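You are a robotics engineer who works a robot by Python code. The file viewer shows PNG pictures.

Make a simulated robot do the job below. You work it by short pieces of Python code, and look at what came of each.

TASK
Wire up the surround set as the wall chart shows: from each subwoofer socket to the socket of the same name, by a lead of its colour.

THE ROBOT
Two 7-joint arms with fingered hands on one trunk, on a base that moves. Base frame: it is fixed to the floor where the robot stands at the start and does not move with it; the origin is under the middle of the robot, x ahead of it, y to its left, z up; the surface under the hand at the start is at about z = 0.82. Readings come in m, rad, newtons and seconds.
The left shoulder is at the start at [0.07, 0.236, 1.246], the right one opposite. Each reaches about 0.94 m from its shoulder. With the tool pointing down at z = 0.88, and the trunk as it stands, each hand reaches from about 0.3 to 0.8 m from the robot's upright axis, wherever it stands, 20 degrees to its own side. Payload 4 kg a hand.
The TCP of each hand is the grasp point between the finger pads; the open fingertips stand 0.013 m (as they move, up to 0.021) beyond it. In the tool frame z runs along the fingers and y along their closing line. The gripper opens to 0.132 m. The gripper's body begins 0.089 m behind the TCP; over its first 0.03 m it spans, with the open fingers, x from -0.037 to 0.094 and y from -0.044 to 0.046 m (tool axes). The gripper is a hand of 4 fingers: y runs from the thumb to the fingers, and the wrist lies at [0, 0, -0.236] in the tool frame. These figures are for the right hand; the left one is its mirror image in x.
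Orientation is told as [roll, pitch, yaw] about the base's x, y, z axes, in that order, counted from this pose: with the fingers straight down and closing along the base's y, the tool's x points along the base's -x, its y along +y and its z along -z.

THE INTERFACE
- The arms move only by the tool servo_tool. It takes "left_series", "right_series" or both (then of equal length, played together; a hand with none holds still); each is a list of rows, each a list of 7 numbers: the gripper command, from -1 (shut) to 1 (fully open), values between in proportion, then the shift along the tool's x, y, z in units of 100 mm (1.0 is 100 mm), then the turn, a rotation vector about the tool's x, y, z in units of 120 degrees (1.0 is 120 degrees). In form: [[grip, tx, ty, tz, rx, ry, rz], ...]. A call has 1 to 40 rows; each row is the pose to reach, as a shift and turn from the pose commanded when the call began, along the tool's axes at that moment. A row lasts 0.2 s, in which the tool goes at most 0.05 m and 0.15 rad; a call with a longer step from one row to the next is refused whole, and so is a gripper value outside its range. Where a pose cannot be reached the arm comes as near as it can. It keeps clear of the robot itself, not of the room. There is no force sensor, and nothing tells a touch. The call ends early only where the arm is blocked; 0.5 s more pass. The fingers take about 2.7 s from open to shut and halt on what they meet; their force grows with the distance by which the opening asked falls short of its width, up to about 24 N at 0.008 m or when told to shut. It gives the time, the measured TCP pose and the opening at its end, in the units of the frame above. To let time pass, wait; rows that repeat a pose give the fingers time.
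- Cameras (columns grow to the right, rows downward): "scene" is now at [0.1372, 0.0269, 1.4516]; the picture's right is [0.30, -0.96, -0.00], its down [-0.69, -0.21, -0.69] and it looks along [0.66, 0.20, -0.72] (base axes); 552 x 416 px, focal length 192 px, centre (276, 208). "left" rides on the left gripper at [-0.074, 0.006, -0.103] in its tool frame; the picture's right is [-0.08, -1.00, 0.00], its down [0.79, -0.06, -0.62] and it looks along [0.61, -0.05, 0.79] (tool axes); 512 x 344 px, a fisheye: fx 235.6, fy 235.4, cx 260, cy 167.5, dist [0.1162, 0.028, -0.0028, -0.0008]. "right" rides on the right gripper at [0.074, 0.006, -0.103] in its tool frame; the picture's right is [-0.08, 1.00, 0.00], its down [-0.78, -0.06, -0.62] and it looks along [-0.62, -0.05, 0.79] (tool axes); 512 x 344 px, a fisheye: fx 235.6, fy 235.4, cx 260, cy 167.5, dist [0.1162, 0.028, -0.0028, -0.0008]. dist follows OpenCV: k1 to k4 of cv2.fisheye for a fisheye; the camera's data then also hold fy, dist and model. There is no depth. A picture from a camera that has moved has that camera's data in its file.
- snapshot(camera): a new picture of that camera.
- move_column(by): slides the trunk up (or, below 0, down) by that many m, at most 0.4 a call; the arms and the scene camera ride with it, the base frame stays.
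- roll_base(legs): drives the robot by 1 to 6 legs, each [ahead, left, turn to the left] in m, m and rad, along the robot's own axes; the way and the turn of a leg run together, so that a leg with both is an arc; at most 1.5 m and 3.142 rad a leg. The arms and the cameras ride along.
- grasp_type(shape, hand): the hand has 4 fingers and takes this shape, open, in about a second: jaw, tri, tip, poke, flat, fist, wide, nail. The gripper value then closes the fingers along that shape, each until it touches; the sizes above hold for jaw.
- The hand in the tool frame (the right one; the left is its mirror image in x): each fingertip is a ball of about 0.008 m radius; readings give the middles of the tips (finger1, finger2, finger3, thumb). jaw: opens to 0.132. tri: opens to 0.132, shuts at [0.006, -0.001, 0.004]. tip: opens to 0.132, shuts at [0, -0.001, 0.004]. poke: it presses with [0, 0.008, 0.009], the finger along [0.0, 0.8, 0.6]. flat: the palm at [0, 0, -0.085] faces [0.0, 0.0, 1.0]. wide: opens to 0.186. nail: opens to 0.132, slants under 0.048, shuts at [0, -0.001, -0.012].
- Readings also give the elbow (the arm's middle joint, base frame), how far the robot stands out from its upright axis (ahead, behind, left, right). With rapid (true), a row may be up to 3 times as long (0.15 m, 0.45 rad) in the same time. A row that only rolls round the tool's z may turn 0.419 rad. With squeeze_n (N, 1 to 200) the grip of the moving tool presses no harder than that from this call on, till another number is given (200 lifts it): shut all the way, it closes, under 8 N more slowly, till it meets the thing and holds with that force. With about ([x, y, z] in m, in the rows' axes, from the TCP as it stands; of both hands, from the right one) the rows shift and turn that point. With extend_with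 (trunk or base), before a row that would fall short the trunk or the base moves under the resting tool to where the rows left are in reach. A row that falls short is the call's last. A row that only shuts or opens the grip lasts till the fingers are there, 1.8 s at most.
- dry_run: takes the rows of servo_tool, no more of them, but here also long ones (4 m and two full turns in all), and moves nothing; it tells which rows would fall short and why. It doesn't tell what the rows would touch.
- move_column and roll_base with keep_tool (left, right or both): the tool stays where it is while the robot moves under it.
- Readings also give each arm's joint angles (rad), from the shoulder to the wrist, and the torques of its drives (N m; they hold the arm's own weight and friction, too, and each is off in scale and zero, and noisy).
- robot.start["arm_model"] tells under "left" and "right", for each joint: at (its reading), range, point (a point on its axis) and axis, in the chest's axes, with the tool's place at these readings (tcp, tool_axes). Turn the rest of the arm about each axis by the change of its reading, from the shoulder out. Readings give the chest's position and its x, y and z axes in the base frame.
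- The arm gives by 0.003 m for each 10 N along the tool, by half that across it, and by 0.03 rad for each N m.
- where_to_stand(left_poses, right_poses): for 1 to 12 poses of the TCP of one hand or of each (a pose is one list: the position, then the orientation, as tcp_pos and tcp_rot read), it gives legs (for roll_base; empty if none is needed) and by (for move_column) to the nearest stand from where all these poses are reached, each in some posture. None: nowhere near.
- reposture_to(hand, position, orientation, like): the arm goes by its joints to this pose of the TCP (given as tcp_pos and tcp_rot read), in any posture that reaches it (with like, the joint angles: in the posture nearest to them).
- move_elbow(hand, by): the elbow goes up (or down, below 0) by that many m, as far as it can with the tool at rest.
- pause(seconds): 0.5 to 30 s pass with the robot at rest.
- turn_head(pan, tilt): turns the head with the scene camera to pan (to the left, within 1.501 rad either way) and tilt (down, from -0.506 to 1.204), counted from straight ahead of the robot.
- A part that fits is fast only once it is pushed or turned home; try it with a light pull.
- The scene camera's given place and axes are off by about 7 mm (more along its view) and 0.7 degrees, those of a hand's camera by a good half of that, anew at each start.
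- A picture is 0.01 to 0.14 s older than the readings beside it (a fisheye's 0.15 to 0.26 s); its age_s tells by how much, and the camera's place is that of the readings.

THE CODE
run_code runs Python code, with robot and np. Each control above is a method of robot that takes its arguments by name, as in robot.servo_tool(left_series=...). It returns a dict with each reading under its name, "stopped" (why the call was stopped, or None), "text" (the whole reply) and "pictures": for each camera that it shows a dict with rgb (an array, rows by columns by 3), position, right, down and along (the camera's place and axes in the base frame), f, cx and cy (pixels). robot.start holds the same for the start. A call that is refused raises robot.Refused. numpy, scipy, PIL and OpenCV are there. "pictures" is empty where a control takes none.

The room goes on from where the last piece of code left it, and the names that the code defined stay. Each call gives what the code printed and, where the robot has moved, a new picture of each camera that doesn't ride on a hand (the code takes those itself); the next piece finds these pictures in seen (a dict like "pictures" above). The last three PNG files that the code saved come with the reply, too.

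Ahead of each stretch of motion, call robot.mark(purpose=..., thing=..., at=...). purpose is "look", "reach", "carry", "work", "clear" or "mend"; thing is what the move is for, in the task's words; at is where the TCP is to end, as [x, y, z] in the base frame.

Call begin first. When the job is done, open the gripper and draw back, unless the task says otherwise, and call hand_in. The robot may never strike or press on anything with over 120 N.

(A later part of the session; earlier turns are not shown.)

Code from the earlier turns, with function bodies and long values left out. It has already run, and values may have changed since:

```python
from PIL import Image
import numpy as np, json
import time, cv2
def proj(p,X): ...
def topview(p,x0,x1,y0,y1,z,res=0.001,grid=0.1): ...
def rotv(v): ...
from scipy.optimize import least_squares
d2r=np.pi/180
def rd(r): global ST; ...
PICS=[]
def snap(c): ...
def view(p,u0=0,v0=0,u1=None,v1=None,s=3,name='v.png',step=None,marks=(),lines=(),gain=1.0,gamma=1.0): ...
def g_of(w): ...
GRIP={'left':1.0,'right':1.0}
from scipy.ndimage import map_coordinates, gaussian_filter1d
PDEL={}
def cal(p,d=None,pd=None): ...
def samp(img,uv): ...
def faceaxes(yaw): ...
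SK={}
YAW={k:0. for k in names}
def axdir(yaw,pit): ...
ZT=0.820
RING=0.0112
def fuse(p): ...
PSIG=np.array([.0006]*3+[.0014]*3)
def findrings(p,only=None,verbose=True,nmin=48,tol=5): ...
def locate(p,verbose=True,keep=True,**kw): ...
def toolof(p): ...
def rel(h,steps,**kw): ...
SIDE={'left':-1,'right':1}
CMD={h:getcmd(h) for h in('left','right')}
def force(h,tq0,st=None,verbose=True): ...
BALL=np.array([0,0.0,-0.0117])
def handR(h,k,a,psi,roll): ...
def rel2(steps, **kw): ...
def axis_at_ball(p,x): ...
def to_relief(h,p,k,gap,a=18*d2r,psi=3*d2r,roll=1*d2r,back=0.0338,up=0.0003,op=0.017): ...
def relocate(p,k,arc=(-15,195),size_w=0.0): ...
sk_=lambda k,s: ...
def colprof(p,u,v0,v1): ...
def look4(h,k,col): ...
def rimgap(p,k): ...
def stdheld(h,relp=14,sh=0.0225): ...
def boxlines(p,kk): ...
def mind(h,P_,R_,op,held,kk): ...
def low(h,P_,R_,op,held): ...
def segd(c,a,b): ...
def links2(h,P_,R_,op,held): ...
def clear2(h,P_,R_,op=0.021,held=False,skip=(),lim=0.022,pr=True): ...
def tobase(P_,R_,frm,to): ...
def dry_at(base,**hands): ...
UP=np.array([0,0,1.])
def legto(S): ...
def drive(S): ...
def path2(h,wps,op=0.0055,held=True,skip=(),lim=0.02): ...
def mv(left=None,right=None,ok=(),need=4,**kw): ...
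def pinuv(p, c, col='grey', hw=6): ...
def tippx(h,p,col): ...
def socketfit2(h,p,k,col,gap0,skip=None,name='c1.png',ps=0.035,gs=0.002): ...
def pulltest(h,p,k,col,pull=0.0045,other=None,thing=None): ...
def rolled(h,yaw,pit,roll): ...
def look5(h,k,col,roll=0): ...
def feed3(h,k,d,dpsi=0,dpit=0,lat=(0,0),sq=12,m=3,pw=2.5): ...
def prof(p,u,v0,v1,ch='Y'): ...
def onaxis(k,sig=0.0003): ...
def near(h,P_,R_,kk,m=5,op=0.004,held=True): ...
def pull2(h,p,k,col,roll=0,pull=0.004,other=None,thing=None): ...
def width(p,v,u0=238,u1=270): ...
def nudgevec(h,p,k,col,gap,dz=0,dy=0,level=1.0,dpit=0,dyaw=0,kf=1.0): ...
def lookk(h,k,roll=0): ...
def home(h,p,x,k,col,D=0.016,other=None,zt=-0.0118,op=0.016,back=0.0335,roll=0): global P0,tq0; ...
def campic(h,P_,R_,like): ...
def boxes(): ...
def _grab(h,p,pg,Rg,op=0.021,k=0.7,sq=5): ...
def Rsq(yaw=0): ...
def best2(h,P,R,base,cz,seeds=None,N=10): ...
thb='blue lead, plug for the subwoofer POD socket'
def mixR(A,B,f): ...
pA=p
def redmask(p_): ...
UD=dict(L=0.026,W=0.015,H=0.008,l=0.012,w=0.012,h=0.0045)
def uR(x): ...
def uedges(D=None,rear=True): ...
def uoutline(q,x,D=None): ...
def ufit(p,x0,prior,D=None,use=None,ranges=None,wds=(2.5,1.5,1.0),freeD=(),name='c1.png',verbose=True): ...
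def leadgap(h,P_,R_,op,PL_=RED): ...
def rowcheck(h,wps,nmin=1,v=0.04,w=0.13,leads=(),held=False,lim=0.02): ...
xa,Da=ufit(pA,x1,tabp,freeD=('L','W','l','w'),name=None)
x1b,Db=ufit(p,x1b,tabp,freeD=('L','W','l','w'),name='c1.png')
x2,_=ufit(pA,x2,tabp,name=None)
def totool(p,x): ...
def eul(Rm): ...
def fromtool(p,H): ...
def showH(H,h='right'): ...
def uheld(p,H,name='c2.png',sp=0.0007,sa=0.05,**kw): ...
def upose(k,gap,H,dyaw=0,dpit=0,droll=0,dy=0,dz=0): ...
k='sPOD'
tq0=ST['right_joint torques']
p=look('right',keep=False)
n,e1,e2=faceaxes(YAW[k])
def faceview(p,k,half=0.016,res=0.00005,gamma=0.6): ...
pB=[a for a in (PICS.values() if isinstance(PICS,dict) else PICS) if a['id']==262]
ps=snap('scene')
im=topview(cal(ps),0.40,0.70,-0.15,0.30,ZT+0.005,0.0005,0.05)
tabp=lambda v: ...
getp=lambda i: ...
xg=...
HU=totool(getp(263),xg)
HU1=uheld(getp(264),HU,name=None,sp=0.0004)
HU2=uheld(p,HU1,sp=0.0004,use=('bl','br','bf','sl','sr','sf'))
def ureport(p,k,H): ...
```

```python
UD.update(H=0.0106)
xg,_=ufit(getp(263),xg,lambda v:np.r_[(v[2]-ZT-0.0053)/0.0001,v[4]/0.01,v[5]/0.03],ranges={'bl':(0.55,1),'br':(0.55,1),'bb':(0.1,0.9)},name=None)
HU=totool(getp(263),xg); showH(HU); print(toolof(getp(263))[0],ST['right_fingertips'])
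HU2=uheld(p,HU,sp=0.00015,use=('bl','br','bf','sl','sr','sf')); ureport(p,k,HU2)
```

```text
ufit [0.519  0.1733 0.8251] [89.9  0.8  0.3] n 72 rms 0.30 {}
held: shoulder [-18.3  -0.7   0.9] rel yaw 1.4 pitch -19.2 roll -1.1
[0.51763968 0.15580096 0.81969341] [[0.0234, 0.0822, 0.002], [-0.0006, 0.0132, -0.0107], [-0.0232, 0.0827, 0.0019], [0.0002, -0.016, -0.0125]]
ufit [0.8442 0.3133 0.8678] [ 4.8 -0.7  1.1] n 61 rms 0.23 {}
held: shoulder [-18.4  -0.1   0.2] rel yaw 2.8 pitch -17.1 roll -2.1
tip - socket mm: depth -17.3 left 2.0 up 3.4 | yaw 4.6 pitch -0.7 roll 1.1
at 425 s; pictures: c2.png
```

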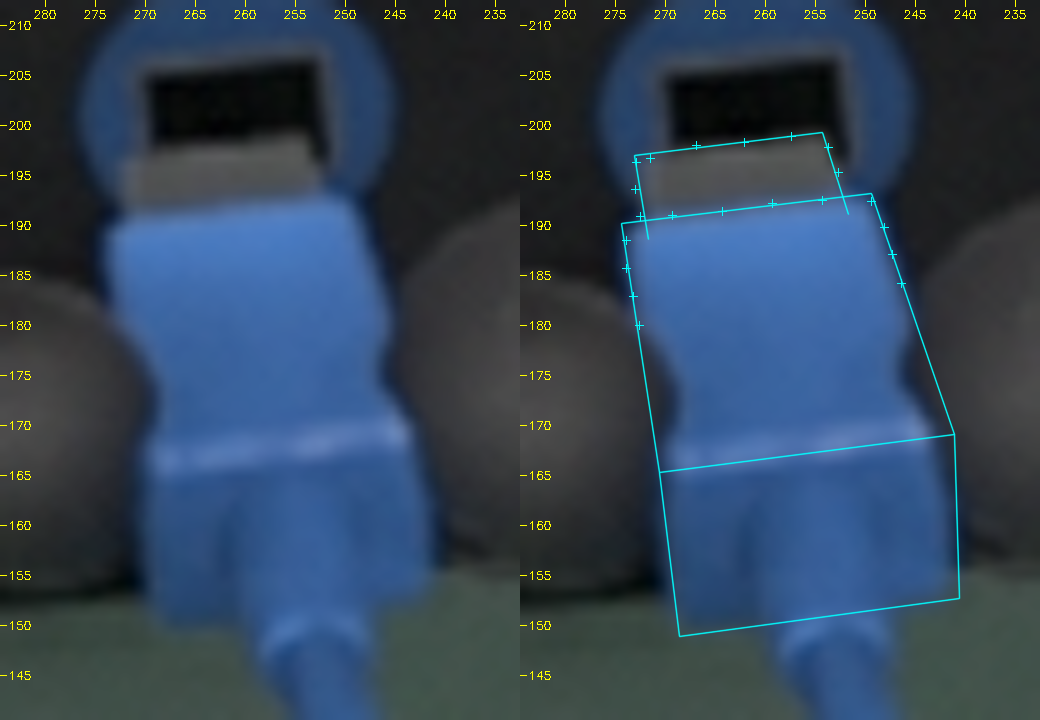

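```python
def unudge(h,p,k,H,gap,dy=0,dz=0,rv=(0,0,0),kf=1.0):
    P_,R_=toolof(p); x=fromtool(p,H); tip=x[:3]+uR(x)[:,0]*UD['l']; n,e1,e2=faceaxes(YAW[k]); rv=np.array(rv,float)
    off=P_-CMD[h][0]; off=off-(off@n)*n; sh=SK[k]-n*gap+e1*dy+e2*dz-P_-rotv(rv)@(tip-P_)+(1-kf)*off; print('nudge',(sh*1000).round(1)); return sh,rv
def spare(h,p,k):
    P_,R_=toolof(p); n=axdir(YAW[k],0); ft=np.array(ST[h+'_fingertips']); W=P_+ft@R_.T; print('spare tips',(ft[[0,2]]*1000).round(1).tolist(),'front gap mm',(((SK[k]-W[[0,2]])@n-0.0083)*1000).round(1),'world',W[[0,2]].round(3).tolist())
def ulook(h,k,H,refit=True,sp=0.00015):
    time.sleep(0.45); p=locate(fuse(snap(h)),keep=False,verbose=False); relocate(p,k,arc=(-10,190))
    if refit: H=uheld(p,H,sp=sp,use=('bl','br','bf','sl','sr'),name=None)
    x=ureport(p,k,H); spare(h,p,k); q=cal(p); c=proj(q,SK[k])[0]; n,e1,e2=faceaxes(YAW[k]); box=(c[0]-24,c[1]-58,c[0]+24,c[1]+18)
    slot=proj(q,np.array([SK[k]+e1*a*0.00625+e2*b*0.0042 for a,b in((1,-1),(1,1),(-1,1),(-1,-1))]))
    Image.fromarray(np.concatenate([view(p,*box,11,None,gamma=0.6,gain=1.15,step=5),view(p,*box,11,None,gamma=0.6,gain=1.15,step=5,lines=uoutline(q,x)+[slot])],1)).save('c2.png'); return p,H
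sh,rv=unudge('right',p,k,HU2,0.002,dy=0.0003,rv=-n*0.8*d2r,kf=0.6)
rel('right',[(-1,sh*0.35+e2*sh[2]*0.3,rv*0.5),(-1,sh*0.75+e2*sh[2]*0.2,rv),(-1,sh,rv)],squeeze_n=7); force('right',tq0)
p,HU3=ulook('right',k,HU2)
```

```text
nudge [15.3 -0.9 -3.3]
right 3 rows; err mm [-0.8 -0.5  0.1] mrad [-4.  5. -4.] open 0.0109 tq [21.31, -1.47, 10.9, 1.54, 0.44, 0.26, 0.29] stopped None
force on world N [-0.6  0.5  1.5] res [ 0.61 -0.14 -0.33 -0.13  0.01  0.02 -0.03]
pic 269 ring [263.5 195.4] n 59 others ['POD', 'sFR'] pd [-1.3  0.6 -0.7  0.3  1.1  0.1] dist 154.2 by size 155.6
ufit [0.8593 0.3108 0.8633] [ 3.7 -2.  -0.5] n 50 rms 0.25 {}
held: shoulder [-18.3  -0.6   0.6] rel yaw 1.7 pitch -18.0 roll -3.1
tip - socket mm: depth -2.2 left -0.7 up -1.3 | yaw 3.5 pitch -2.0 roll -0.5
spare tips [[23.0, 88.0, -1.5], [-22.3, 87.5, -0.7]] front gap mm [48.   4.2] world [[0.816, 0.398, 0.859], [0.86, 0.399, 0.87]]
at 426 s; pictures: scene, c2.png
```

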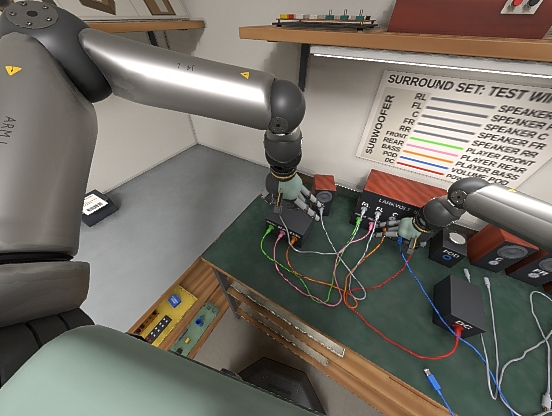

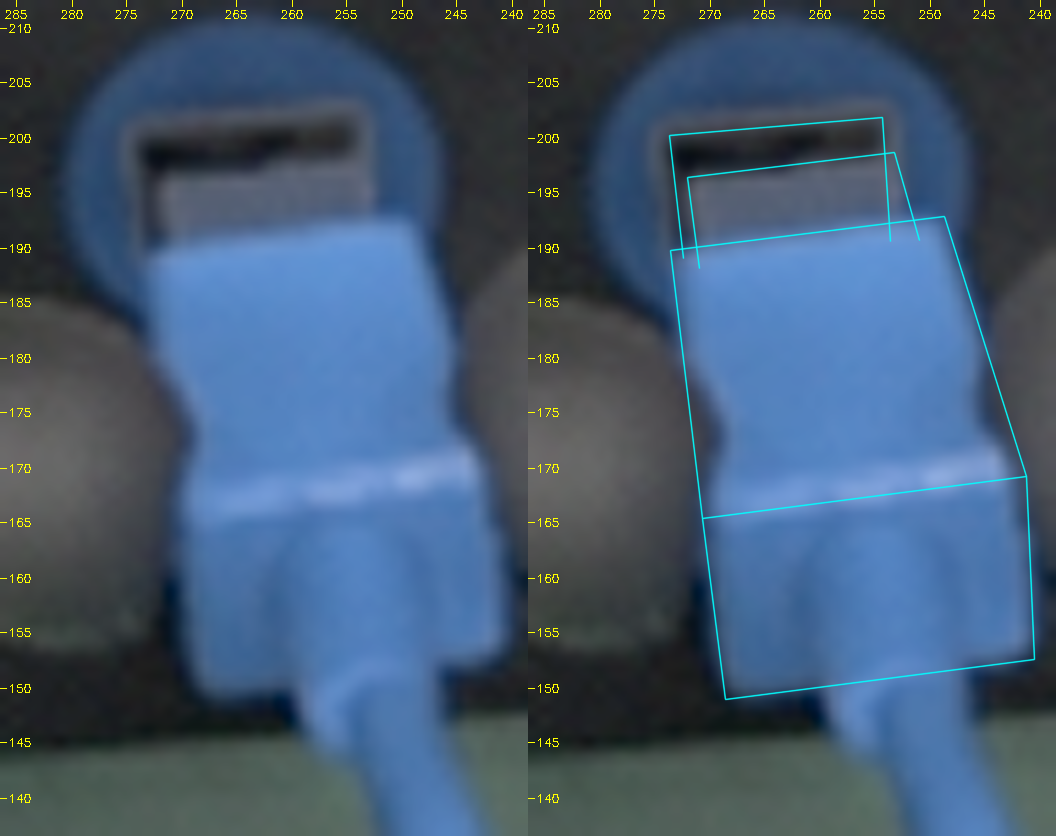

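```python
sh,rv=unudge('right',p,k,HU3,0.0004,dy=0.0001,dz=-0.0001,rv=-e1*1.0*d2r)
sl=sh-(sh@n)*n
rel('right',[(-1,sl+0.3*(sh@n)*n,rv),(-1,sh,rv)],squeeze_n=7); force('right',tq0)
p,HU4=ulook('right',k,HU3)
```

```text
nudge [1.9 0.8 0.7]
right 2 rows; err mm [-0.9  1.5  0.1] mrad [-1.  2. -4.] open 0.0109 tq [20.87, -1.12, 10.65, 1.54, 0.37, 0.23, 0.28] stopped None
force on world N [-0.5  0.3  0.8] res [ 0.53  0.07 -0.29 -0.04  0.01  0.02 -0.04]
pic 270 ring [262.1 191.2] n 58 others ['POD', 'sFR'] pd [-0.3  0.   0.1  0.3  0.1  0.1] dist 153.2 by size 154.5
ufit [0.8615 0.3113 0.865 ] [ 2.7 -0.4 -1.3] n 50 rms 0.31 {}
held: shoulder [-18.2  -0.8   0.4] rel yaw 0.7 pitch -17.5 roll -4.3
tip - socket mm: depth -0.0 left -0.4 up 0.8 | yaw 2.5 pitch -0.4 roll -1.3
spare tips [[23.1, 87.4, -1.3], [-22.3, 87.5, -0.7]] front gap mm [45.6  2. ] world [[0.818, 0.398, 0.859], [0.862, 0.399, 0.872]]
at 428 s; pictures: scene, c2.png
```

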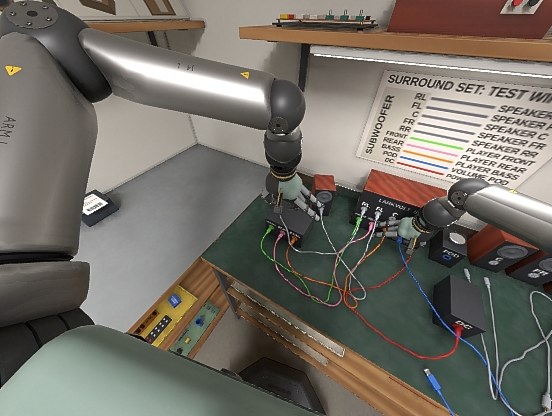

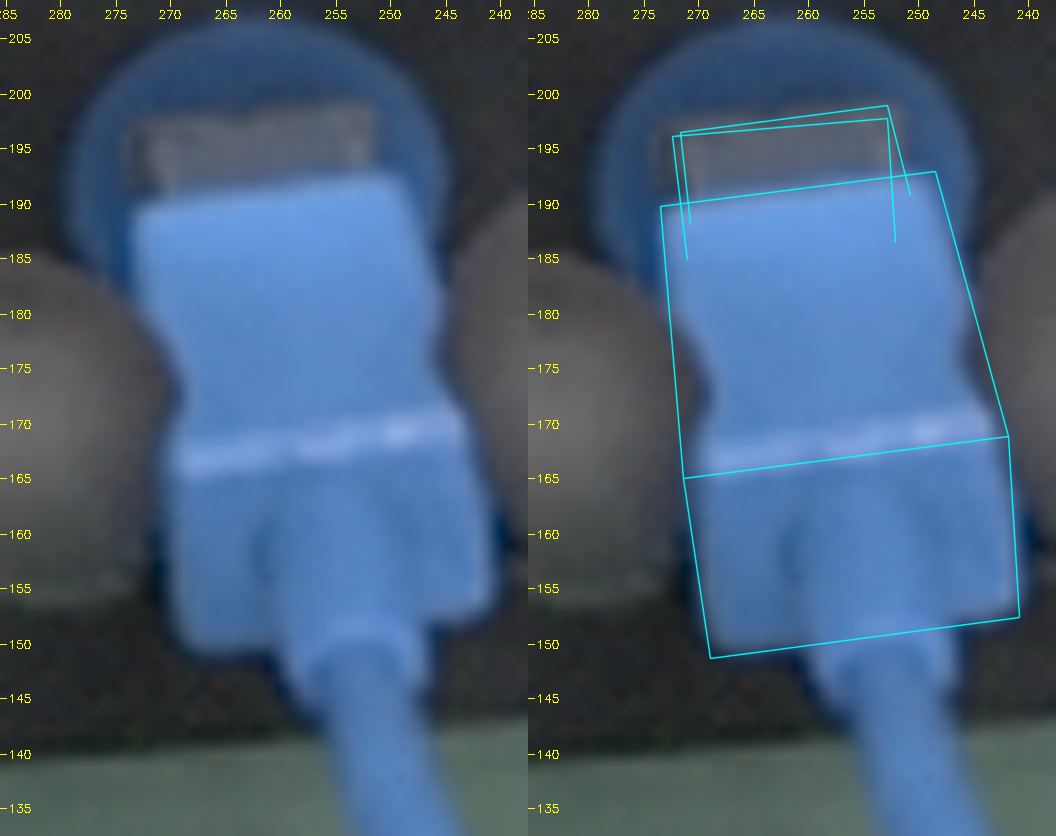

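```python
rvv=n*0.8*d2r; piv=toolof(p)[1]@np.array([0,0,-0.004]); s0=-0.0006*e2+0.0002*e1
rel('right',[(-1,s0,rvv),(-1,s0+0.0012*n,rvv)],squeeze_n=7); force('right',tq0)
p,HU5=ulook('right',k,HU4)
```

```text
right 2 rows; err mm [-2.1  0.6 -0.5] mrad [-0.  0. -6.] open 0.0107 tq [21.05, -1.47, 10.96, 1.63, 0.74, 0.21, 0.28] stopped None
force on world N [0.7 0.9 0.4] res [ 0.51  0.18 -0.3   0.03  0.01  0.02 -0.04]
pic 271 ring [261.4 192.6] n 59 others ['POD', 'sFR'] pd [-0.2  0.   0.2 -0.4  0.   0.2] dist 152.1 by size 153.6
ufit [0.8621 0.3123 0.8642] [5.2 1.1 0.6] n 49 rms 0.24 {}
held: shoulder [-18.5  -0.4   0.1] rel yaw 3.4 pitch -16.3 roll -2.3
tip - socket mm: depth 0.6 left 1.0 up 0.2 | yaw 5.0 pitch 1.1 roll 0.6
spare tips [[22.6, 88.8, -2.1], [-22.3, 87.5, -0.7]] front gap mm [44.9  1.5] world [[0.819, 0.4, 0.86], [0.862, 0.4, 0.872]]
at 429 s; pictures: scene, c2.png
```

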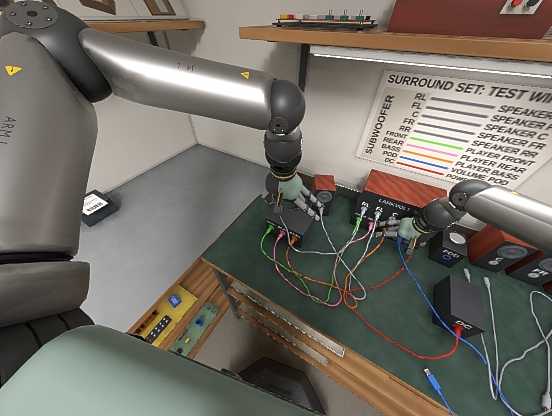

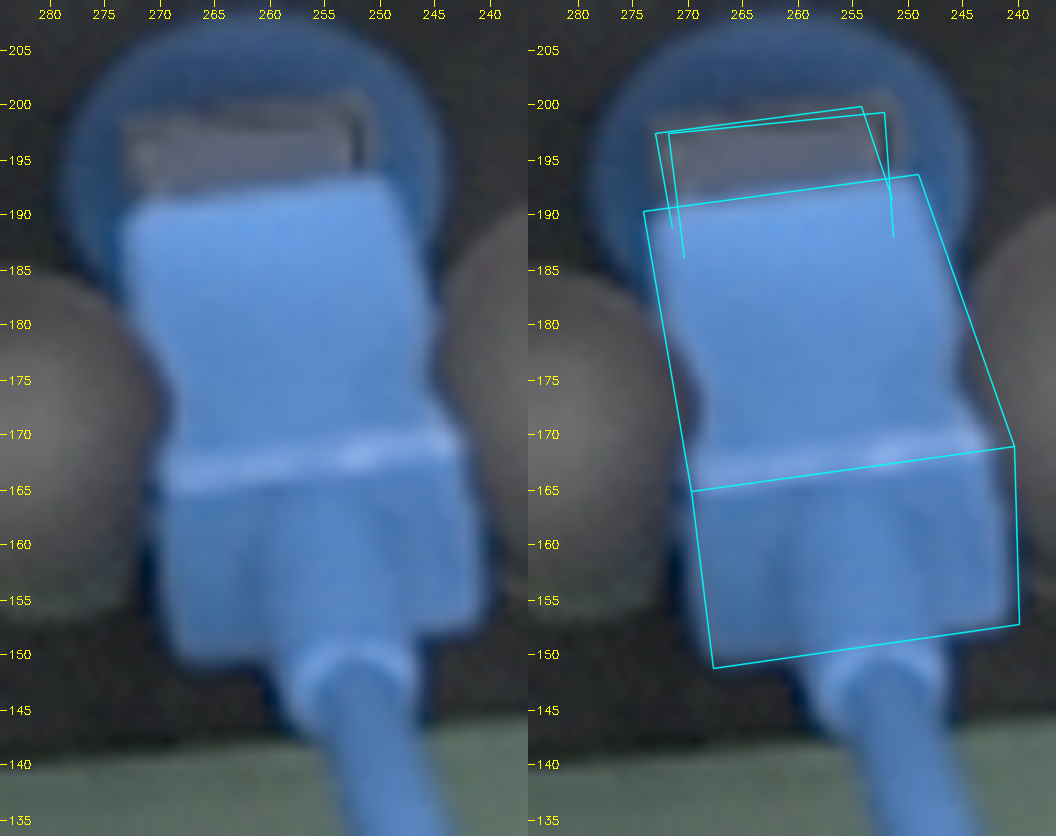

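```python
rel('right',[(-1,-0.0008*e1-0.0002*n),(-1,-0.0008*e1+0.0004*n)],squeeze_n=7); force('right',tq0)
p,HU6=ulook('right',k,HU5)
```

```text
right 2 rows; err mm [-1.9  1.6 -0.5] mrad [-0. -2. -6.] open 0.0107 tq [21.29, -1.64, 10.56, 0.77, 0.32, 0.12, 0.28] stopped None
force on world N [-0.3 -0.2  0.9] res [ 0.82 -0.74 -0.34 -0.58 -0.01  0.03 -0.04]
pic 272 ring [262.3 191. ] n 59 others ['POD', 'sFR'] pd [-0.4 -0.1  0.7 -0.3 -0.2  0.1] dist 152.3 by size 154.1
ufit [0.8624 0.3118 0.8644] [ 5.2 -0.5  1.7] n 49 rms 0.31 {}
held: shoulder [-18.3  -0.2   0.8] rel yaw 3.2 pitch -18.0 roll -1.2
tip - socket mm: depth 0.9 left 0.6 up 0.1 | yaw 5.0 pitch -0.5 roll 1.7
spare tips [[23.4, 87.2, -2.8], [-22.9, 87.2, -2.0]] front gap mm [45.5  1.1] world [[0.818, 0.398, 0.861], [0.863, 0.399, 0.874]]
at 430 s; pictures: scene, c2.png
```

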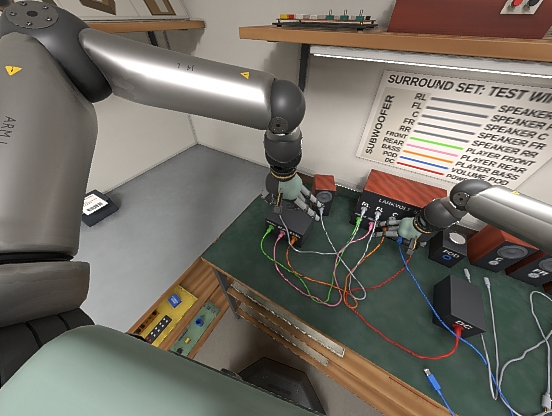

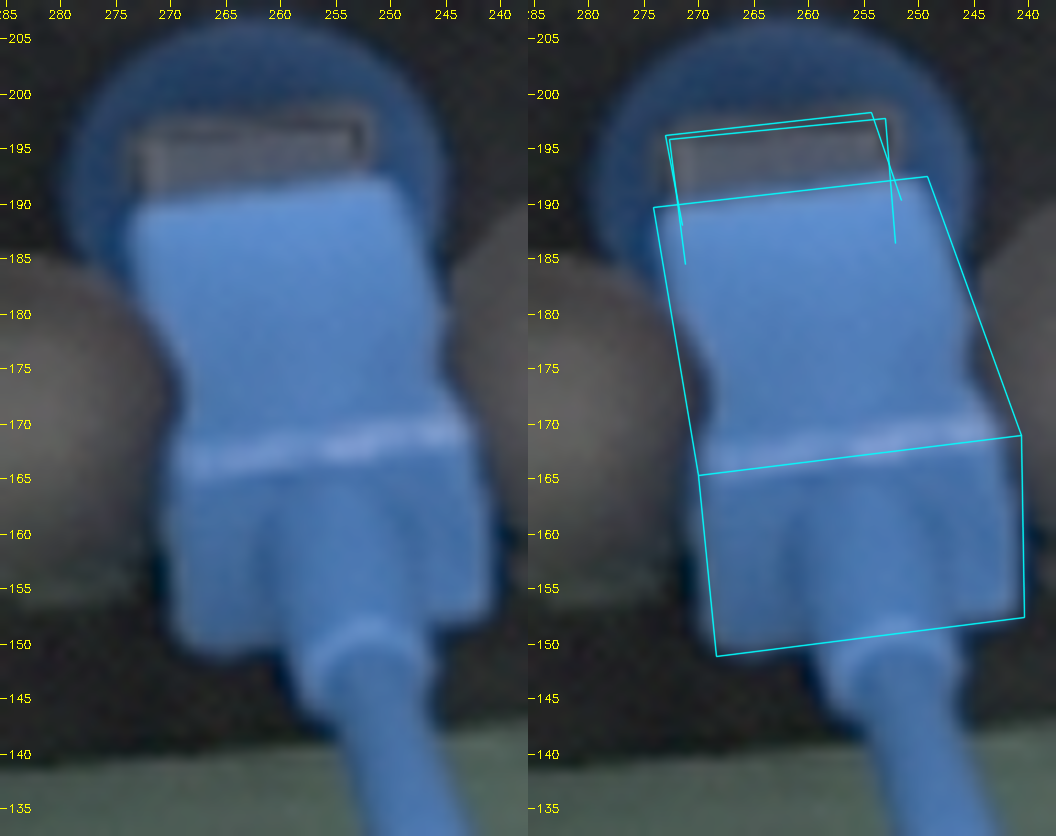

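```python
def ufeed(h,k,d,dpsi,pivback=0.0,lat=(0,0),m=3,pw=1.5,sq=7,dpit=0):
    # feed by d; the hand yaws by dpsi about a point pivback ahead of the pinch
    n,e1,e2=faceaxes(YAW[k]); c0,Rc=CMD[h]; piv=Rc@np.array([0,0,-0.008])+n*pivback; l=e1*lat[0]+e2*lat[1]; st=[]
    for j in range(1,m+1):
        f=j/m; rv=(UP*SIDE[h]*dpsi-e1*dpit)*f**pw; st.append((-1,n*d*f+l*min(1,2*f)+piv-rotv(rv)@piv,rv))
    return rel(h,st,squeeze_n=sq)
ufeed('right',k,0.0028,1.8*d2r,pivback=0.016,m=2,pw=1.3); force('right',tq0)
p,HU7=ulook('right',k,HU6)
```

```text
right 2 rows; err mm [-2.3  0.2  1.1] mrad [-1.  2. -6.] open 0.0107 tq [21.93, -1.55, 11.08, -0.18, 0.75, -0.27, 0.26] stopped None
force on world N [ 2.  -0.8  0.7] res [ 0.68 -0.84 -0.22 -0.86 -0.02  0.05 -0.06]
pic 273 ring [261.6 189.5] n 58 others ['POD', 'sFR'] pd [-1.1  0.6 -0.3  0.5  0.6 -0.7] dist 151.2 by size 152.1
ufit [0.8638 0.3118 0.8645] [ 7.3 -1.3  1.3] n 47 rms 0.30 {}
held: shoulder [-18.1  -0.3   1. ] rel yaw 3.7 pitch -18.6 roll -1.6
tip - socket mm: depth 2.2 left 0.9 up 0.1 | yaw 7.1 pitch -1.3 roll 1.3
spare tips [[23.4, 87.2, -2.8], [-22.5, 87.7, -1.3]] front gap mm [46.5  2.3] world [[0.817, 0.397, 0.862], [0.862, 0.399, 0.874]]
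at 431 s; pictures: scene, c2.png
```

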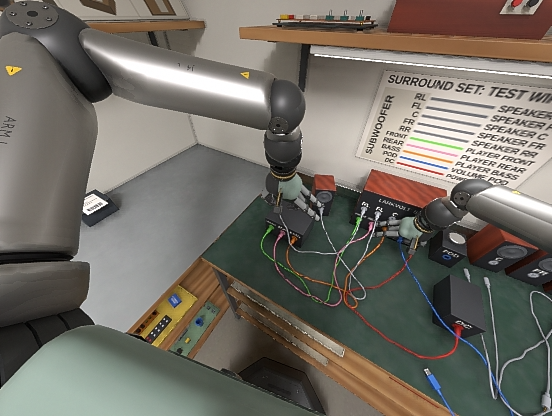

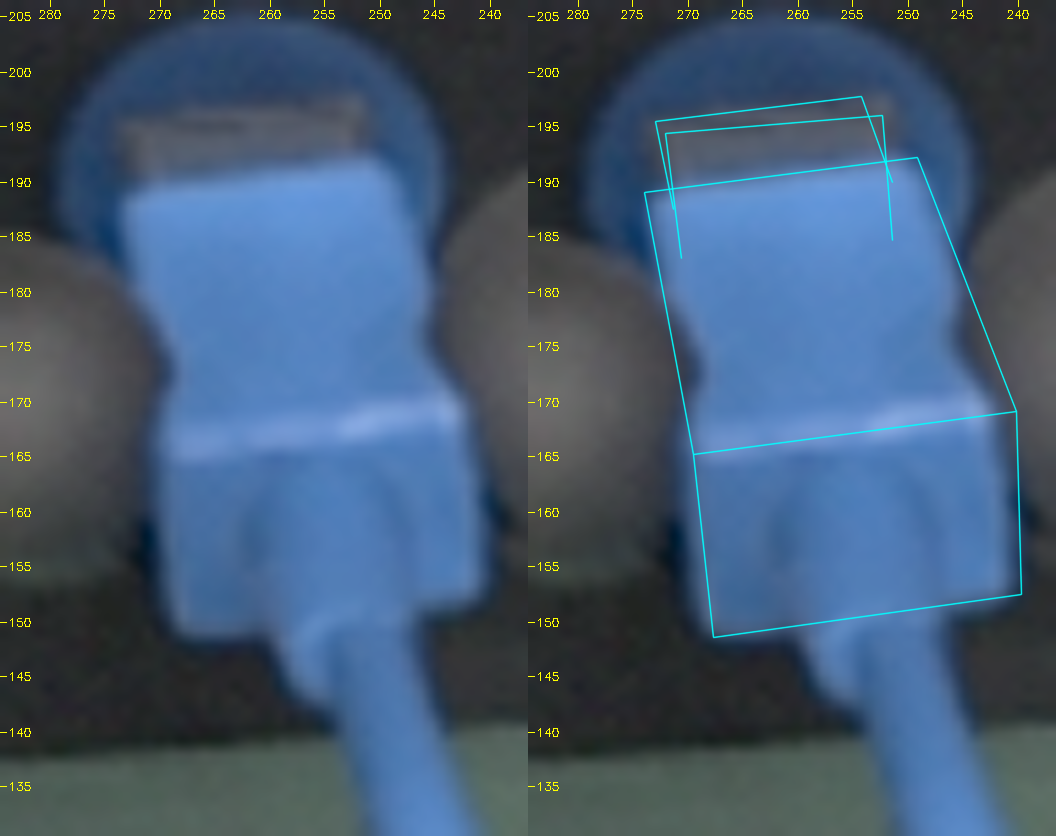

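```python
ufeed('right',k,0.0052,3.2*d2r,pivback=0.0,lat=(0.0022,-0.0003),m=4,pw=1.2); force('right',tq0)
p,HU8=ulook('right',k,HU7,sp=0.0004)
```

```text
right 4 rows; err mm [-3.3 -1.4  1.4] mrad [ -1.  -2. -10.] open 0.0108 tq [22.63, -2.17, 11.77, -0.46, 1.73, -0.42, 0.17] stopped None
force on world N [ 5.5  0.4 -0.4] res [ 0.77 -0.5  -0.31 -0.92 -0.    0.07 -0.15]
pic 274 ring [258.8 187.9] n 58 others ['POD', 'sFR'] pd [-1.   1.  -0.7  1.3  0.6 -0.9] dist 147.4 by size 148.0
ufit [0.8689 0.3125 0.8636] [9.  1.7 3. ] n 39 rms 0.43 {}
held: shoulder [-19.4  -1.3   1.4] rel yaw 2.4 pitch -15.7 roll -0.2
tip - socket mm: depth 7.3 left 2.0 up -0.3 | yaw 8.8 pitch 1.7 roll 3.0
spare tips [[21.8, 77.4, 4.2], [-22.6, 77.3, 3.4]] front gap mm [42.5  0.5] world [[0.821, 0.387, 0.854], [0.863, 0.391, 0.868]]
at 432 s; pictures: scene, c2.png
```

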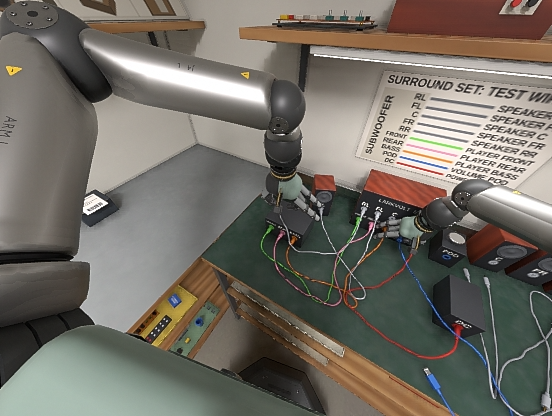

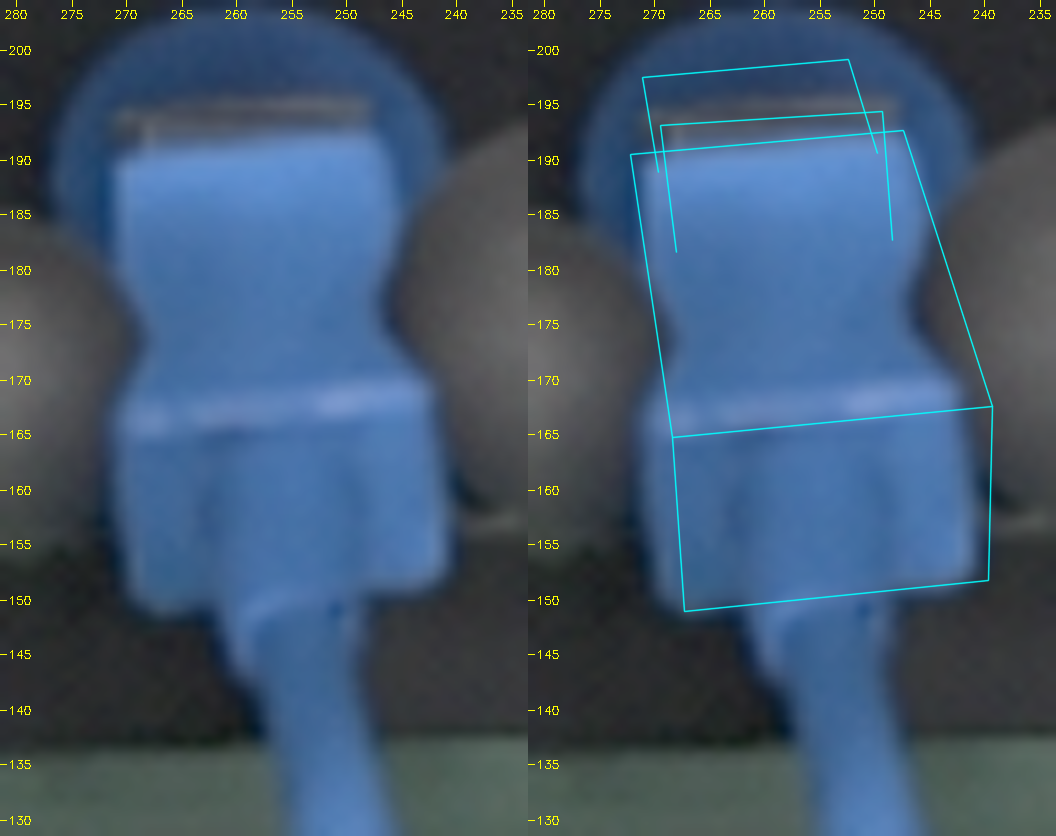

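```python
for a,ps_,ro in((15,5,7),(15,6,9),(18,6,8),(20,6,7)):
    Rn=handR('right',k,a*d2r,ps_*d2r,ro*d2r)
    for gp,op_,hd in((0.0047+0.0355,0.020,False),(0.0047+0.0355,0.002,True),(0.032,0.002,True)):
        print(a,ps_,ro,gp,end=' '); clear2('right',SK[k]-n*gp-Rn@BALL,Rn,op_,hd,lim=0.008)
```

```text
15 5 7 0.0402 clear plug sDC thD -1 | plug sREAR f3 5 | plug sBASS f2D 7
15 5 7 0.0402 clear plug sREAR f3 -2 | plug sDC thDP3 6
15 5 7 0.032 clear plug sREAR f3 -2 | plug sDC thDP3 6 | sBASS f3 8
15 6 9 0.0402 clear plug sDC thD -2 | plug sBASS f2D 8
15 6 9 0.0402 clear plug sREAR f3 1 | plug sDC thDP3 5
15 6 9 0.032 clear plug sREAR f3 1 | plug sDC thDP3 5
18 6 8 0.0402 clear plug sDC thD -2 | plug sBASS f2D 7
18 6 8 0.0402 clear plug sREAR f3 1 | plug sDC thDP3 5
18 6 8 0.032 clear plug sREAR f3 0 | plug sDC thDP3 5
20 6 7 0.0402 clear plug sDC thD -1 | plug sBASS f2D 7 | plug sREAR f3 8
20 6 7 0.0402 clear plug sREAR f3 0 | plug sDC thDP3 5
20 6 7 0.032 clear plug sREAR f3 0 | plug sDC thDP3 5
at 432 s; pictures: none, as the robot has not moved
```

```python
def usock(p,k,gap0,name='c1.png',full=True,gs=0.002):
    n=axdir(YAW[k],0); Xs=SK[k]
    def pri(v):
        d=axdir(v[3],v[4]); e=Xs-v[:3]; e=e-(e@d)*d; return np.r_[e/0.0002,(v[3]-YAW[k])/0.05,v[4]/0.035,v[5]/0.02,((Xs-v[:3])@n-gap0)/gs]
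    x,_=ufit(p,np.r_[Xs-n*gap0,YAW[k],0,0],pri,use=('bl','br','bf','bb'),ranges={'bb':(0.05,0.95),'bl':(0,1) if full else (0.3,1),'br':(0,1) if full else (0.3,1)},name=name)
    print('usock gap %.1f yaw %.1f pitch %.1f roll %.1f'%((Xs-x[:3])@n*1000,(x[3]-YAW[k])/d2r,x[4]/d2r,x[5]/d2r)); return x
robot.mark(purpose='work',thing=thb,at=[float(a) for a in SK[k]-n*0.04])
to_relief('right',p,k,0.0047,a=18*d2r,psi=6*d2r,roll=8.5*d2r,back=0.0357,op=0.020)
p=lookk('right',k,8.5*d2r); x=usock(p,k,0.005); axis_at_ball(p,x); view(p,s=2,name='v.png',gamma=0.75); force('right',tq0)
```

```text
right 4 rows; err mm [-0.7  1.  -0.3] mrad [-6. -2. -9.] open 0.0187 tq [19.6, -0.89, 10.48, 0.62, 0.32, 0.17, 0.23] stopped None
pic 275 ring [254.6 204.6] n 56 others ['POD', 'sFR'] pd [-0.3 -0.   0.2 -1.6  0.2  1. ] dist 158.9 by size 161.5
ufit [0.867 0.312 0.864] [3.7 2.5 0.2] n 78 rms 0.21 {}
usock gap 5.5 yaw 3.5 pitch 2.5 roll 0.2
axis at ball plane [ 0.  -4.3 -9. ] ball behind shoulder 35.4
force on world N [ 0.3 -0.1 -0.9] res [-0.01  0.13  0.09 -0.69  0.    0.07 -0.09]
at 433 s; pictures: scene, c1.png, v.png
```

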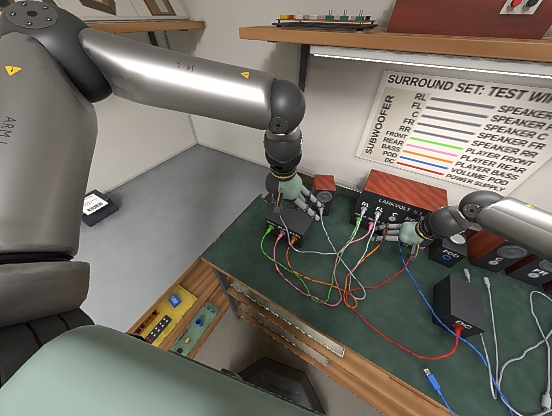

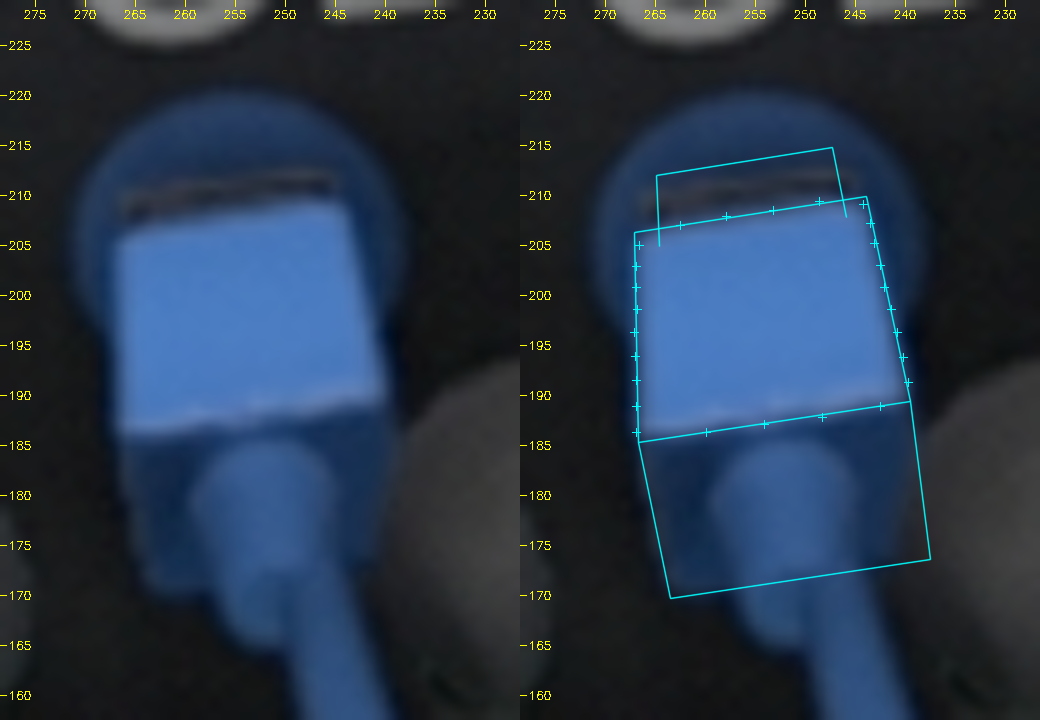

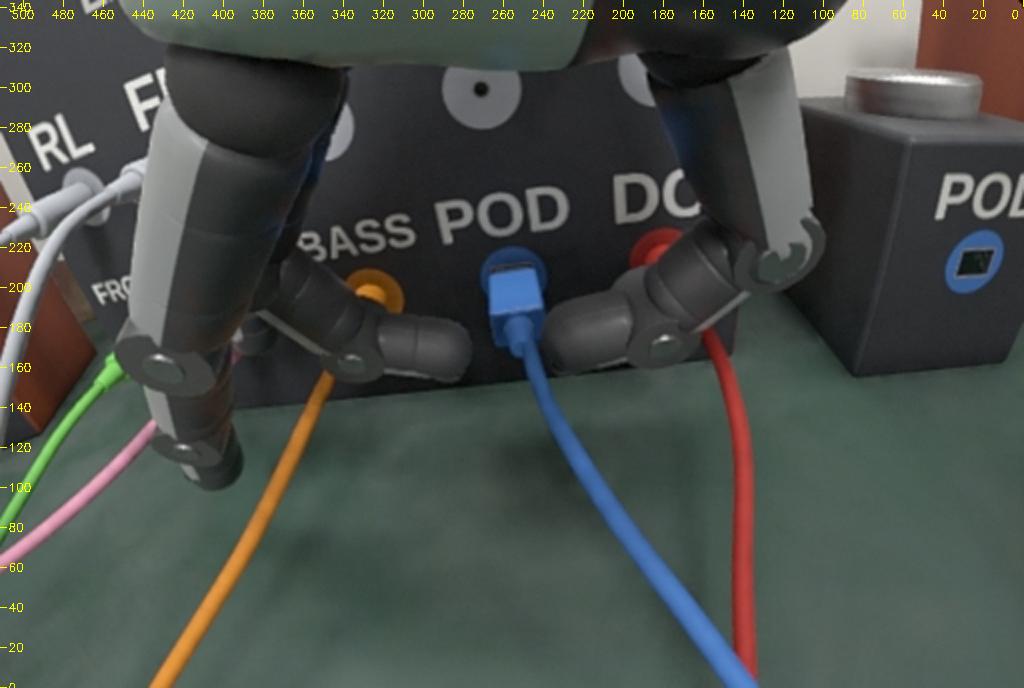

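```python
P_,R_=toolof(p); sh=R_@np.array([0,-0.0012,0.0018]); sh=sh-(sh@n)*n
rel('right',[(g_of(0.018),sh),(-1,sh)],squeeze_n=20); tq0=ST['right_joint torques']
p=lookk('right',k,8.5*d2r); x=usock(p,k,0.0055,full=False); ax,bk=axis_at_ball(p,x); spare('right',p,k); print(ST['right_fingertips'])
```

```text
right 2 rows; err mm [-0.6  0.4 -0.2] mrad [-3. -2. -8.] open 0.0008 tq [20.36, -1.24, 11.4, 1.56, 0.7, 0.3, 0.27] stopped None
pic 276 ring [257.5 209.2] n 54 others ['POD', 'sRL'] pd [-0.4  0.  -0.1 -0.6  0.2  0.9] dist 157.7 by size 159.5
ufit [0.8666 0.3121 0.8644] [ 2.8  1.2 -0.1] n 62 rms 0.19 {}
usock gap 5.9 yaw 2.6 pitch 1.2 roll -0.1
axis at ball plane [  0.   -1.5 -13.6] ball behind shoulder 35.4
spare tips [[22.9, 93.6, -5.4], [-22.8, 94.0, -5.4]] front gap mm [62.8 19.6] world [[0.801, 0.404, 0.862], [0.844, 0.407, 0.877]]
[[0.0229, 0.0936, -0.0054], [0.0001, 0.0057, -0.0117], [-0.0228, 0.094, -0.0054], [-0.0001, -0.0111, -0.013]]
at 435 s; pictures: scene, c1.png
```

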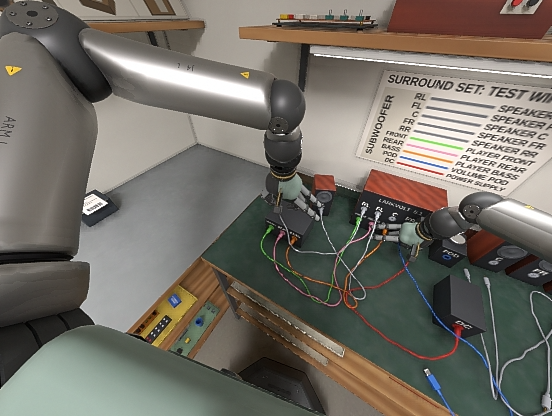

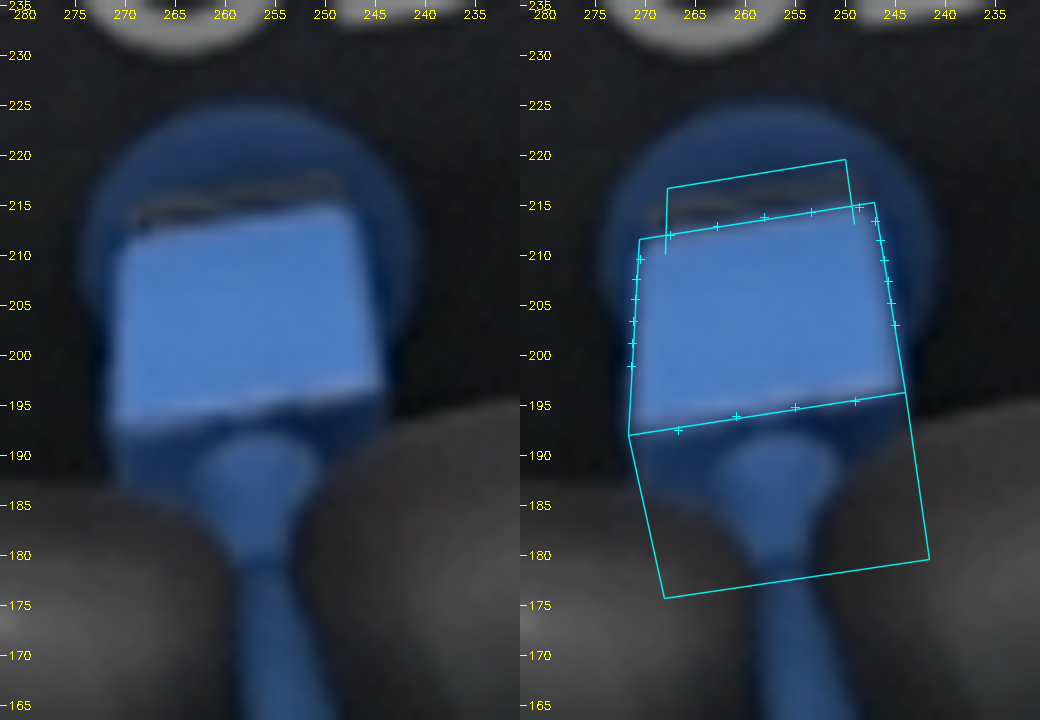

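```python
def upush(h,p,k,D=0.016,other=None,roll=0):
    n=axdir(YAW[k],0); P0,R_=toolof(p); e=SK[k]-(P0+R_@(BALL+np.array([0,-0.001,0]))); e=e-(e@n)*n; e=np.clip(e,-0.003,0.003)*0.5; print('back to axis',(e*1000).round(1))
    st={h:[(-1,n*D*f+e*min(1,f*1.8)) for f in(0.18,0.38,0.58,0.76,0.9,1)]}
    if other: st[other[0]]=[(GRIP[other[0]],np.array(other[1])*f) for f in(0.15,0.3,0.5,0.7,0.85,1)]
    rel2(st,squeeze_n=20); F=force(h,tq0); p=lookk(h,k,roll); x=usock(p,k,0.0,full=False); axis_at_ball(p,x); P_,R_=toolof(p)
    print('travel',((P_-P0)*1000).round(1),'ball from face %.1f'%((SK[k]-P_-R_@BALL)@n*1000)); spare(h,p,k); return p
robot.mark(purpose='work',thing=thb,at=[float(a) for a in SK[k]-n*0.032])
p=upush('right',p,k,0.016,roll=8.5*d2r)
```

```text
back to axis [-0.   0.5  1.1]
right 6 rows; err mm [-8.5  0.7 -1.8] open 0.0013 stopped None
force on world N [14.1 -3.4  1.3] res [ 0.06 -0.65  0.16 -0.77 -0.02  0.04 -0.12]
pic 277 ring [258.9 210.2] n 29 others ['POD', 'sRL'] pd [-1.7 -1.4 -2.2 -2.9  6.1  5.8] dist 151.0 by size 216.5
ufit [0.8765 0.3124 0.8653] [ 2.7 16.7  3.8] n 54 rms 0.54 {}
usock gap -4.0 yaw 2.5 pitch 16.7 roll 3.8
axis at ball plane [ 0.  -1.9 -6.4] ball behind shoulder 39.4
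travel [ 5.8 -0.6 -2.9] ball from face 35.4
spare tips [[22.5, 78.2, 3.4], [-23.4, 79.4, 3.4]] front gap mm [52.9  9.5] world [[0.811, 0.389, 0.849], [0.854, 0.394, 0.863]]
at 437 s; pictures: scene, c1.png
```

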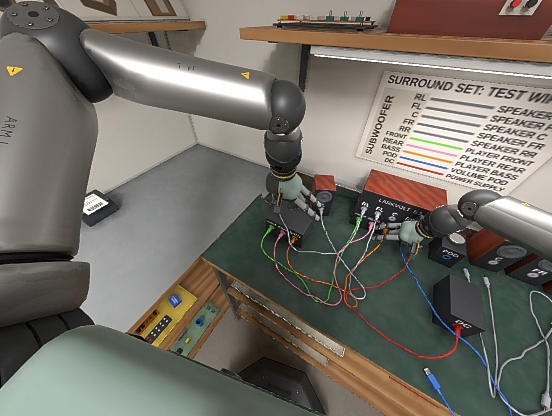

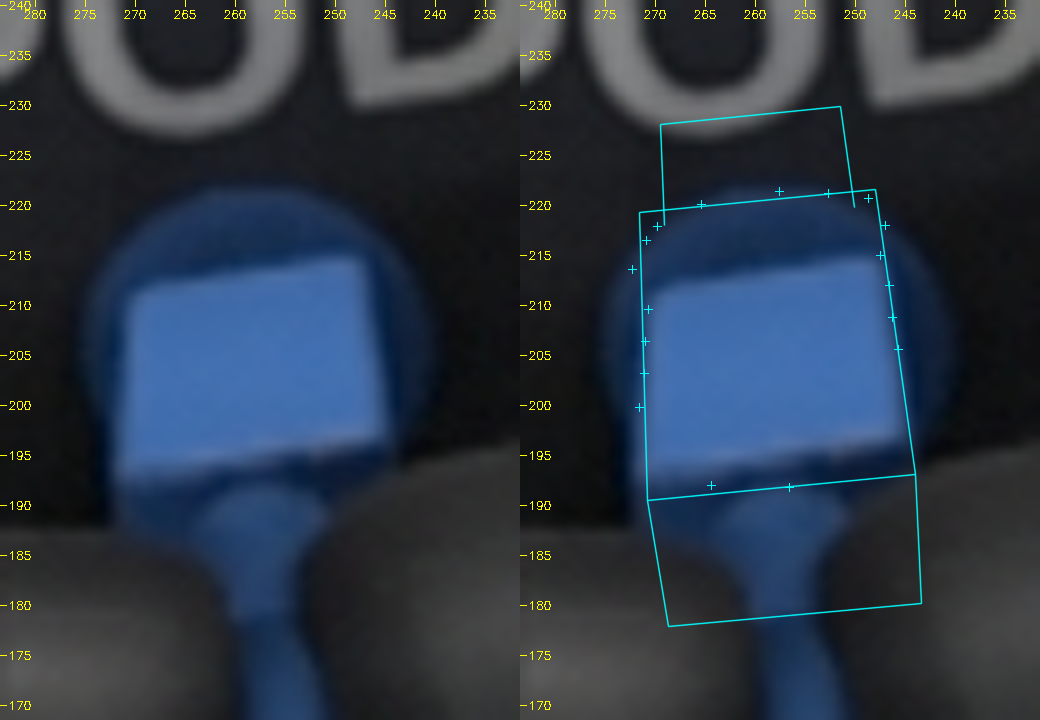

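```python
def ringfit2(p,X0,yaw,arc=(-15,195),ch=None,wd0=0.002):
    q=cal(p); n,e1,e2=faceaxes(yaw); X=np.array(X0,float); img=np.minimum(p['rgb'].astype(float)[...,2],ch) if ch else p['rgb'].astype(float).max(2)
    an=np.linspace(arc[0]*d2r,arc[1]*d2r,60); D=np.cos(an)[:,None]*e1+np.sin(an)[:,None]*e2; pxmm=np.linalg.norm(X-q['position'])/p['f']
    for wd in(wd0,0.0015,0.0012):
        rr=np.linspace(RING-wd,RING+wd,41); I=samp(img,proj(q,(X+D[:,None,:]*rr[None,:,None]).reshape(-1,3)).reshape(len(an),-1,2))
        G=-np.gradient(gaussian_filter1d(I,2.5,axis=1),axis=1); Wt=np.clip(G-0.6*G.max(1,keepdims=True),0,None); re=(Wt*rr).sum(1)/np.maximum(Wt.sum(1),1e-9); ok=Wt.sum(1)>0
        pts=np.stack([np.cos(an),np.sin(an)],1)*re[:,None]
        s=least_squares(lambda x:np.r_[(np.linalg.norm(pts[ok]-x[:2],axis=1)-x[2])/pxmm,(x[2]-RING)/0.0002],[0,0,RING],loss='cauchy',f_scale=0.25); X=X+s.x[0]*e1+s.x[1]*e2
    return proj(q,X)[0],int((abs(s.fun[:-1])<0.4).sum())
def relocateB(p,k,arc=(-15,195),reset=False):
    if reset: PDEL[p['id']]=np.zeros(6)
    pd0=PDEL.get(p['id'],np.zeros(6)).copy(); c=proj(cal(p),SK[k])[0]; B=p['rgb'][...,2].astype(float)
    lev=np.median(B[int(c[1])+10:int(c[1])+13,int(c[0])-3:int(c[0])+4])
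    uv,cnt=ringfit2(p,SK[k],YAW[k],arc,ch=lev*1.1,wd0=0.003)
    ob={a:o for a,o in findrings(p).items() if a!=k}; X=np.array([SK[k]]+[SK[a] for a in ob]); U=np.array([uv]+[ob[a][0] for a in ob]); S_=np.array([0.05]+[np.hypot(ob[a][1],0.25) for a in ob])[:,None]
    s=least_squares(lambda d:np.r_[((proj(cal(p,pd=d),X)-U)/S_).ravel(),d/PSIG],pd0,x_scale=1e-3); PDEL[p['id']]=s.x; print('pic',p['id'],'ring',uv.round(1),'n',cnt,list(ob),'pd',(s.x*1000).round(1)); return p
def lookB(h,k,roll=0):
    time.sleep(0.45); p=locate(fuse(snap(h)),keep=False,verbose=False); o=SIDE[h]*roll/d2r; return relocateB(p,k,(-15+o,195+o),reset=True)
relocateB(p,k,reset=True); x=usock(p,k,0.0,full=False); axis_at_ball(p,x); P_,R_=toolof(p); print('ball from face',(SK[k]-P_-R_@BALL)@n)
p276=getp(276); relocateB(p276,k,reset=True); usock(p276,k,0.005,full=False,name=None); print((toolof(p)[0]-toolof(p276)[0])*1000)
```

```text
pic 277 ring [257.8 205.2] n 58 ['POD', 'sRL'] pd [-0.6 -0.5 -0.3  0.8  0.2  0.5]
ufit [0.8738 0.3122 0.864 ] [ 2.7  0.7 -0.5] n 62 rms 0.14 {}
usock gap -1.3 yaw 2.5 pitch 0.7 roll -0.5
axis at ball plane [  0.   -1.3 -13.8] ball behind shoulder 35.1
ball from face 0.03388280978968478
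pic 276 ring [257.5 209.3] n 60 ['POD', 'sRL'] pd [-0.4  0.  -0.2 -0.7  0.3  1. ]
ufit [0.8666 0.3121 0.8644] [ 2.8  1.2 -0.1] n 62 rms 0.19 {}
usock gap 5.9 yaw 2.6 pitch 1.2 roll -0.1
[ 7.40054914 -0.00976369 -0.29837514]
at 437 s; pictures: c1.png
```

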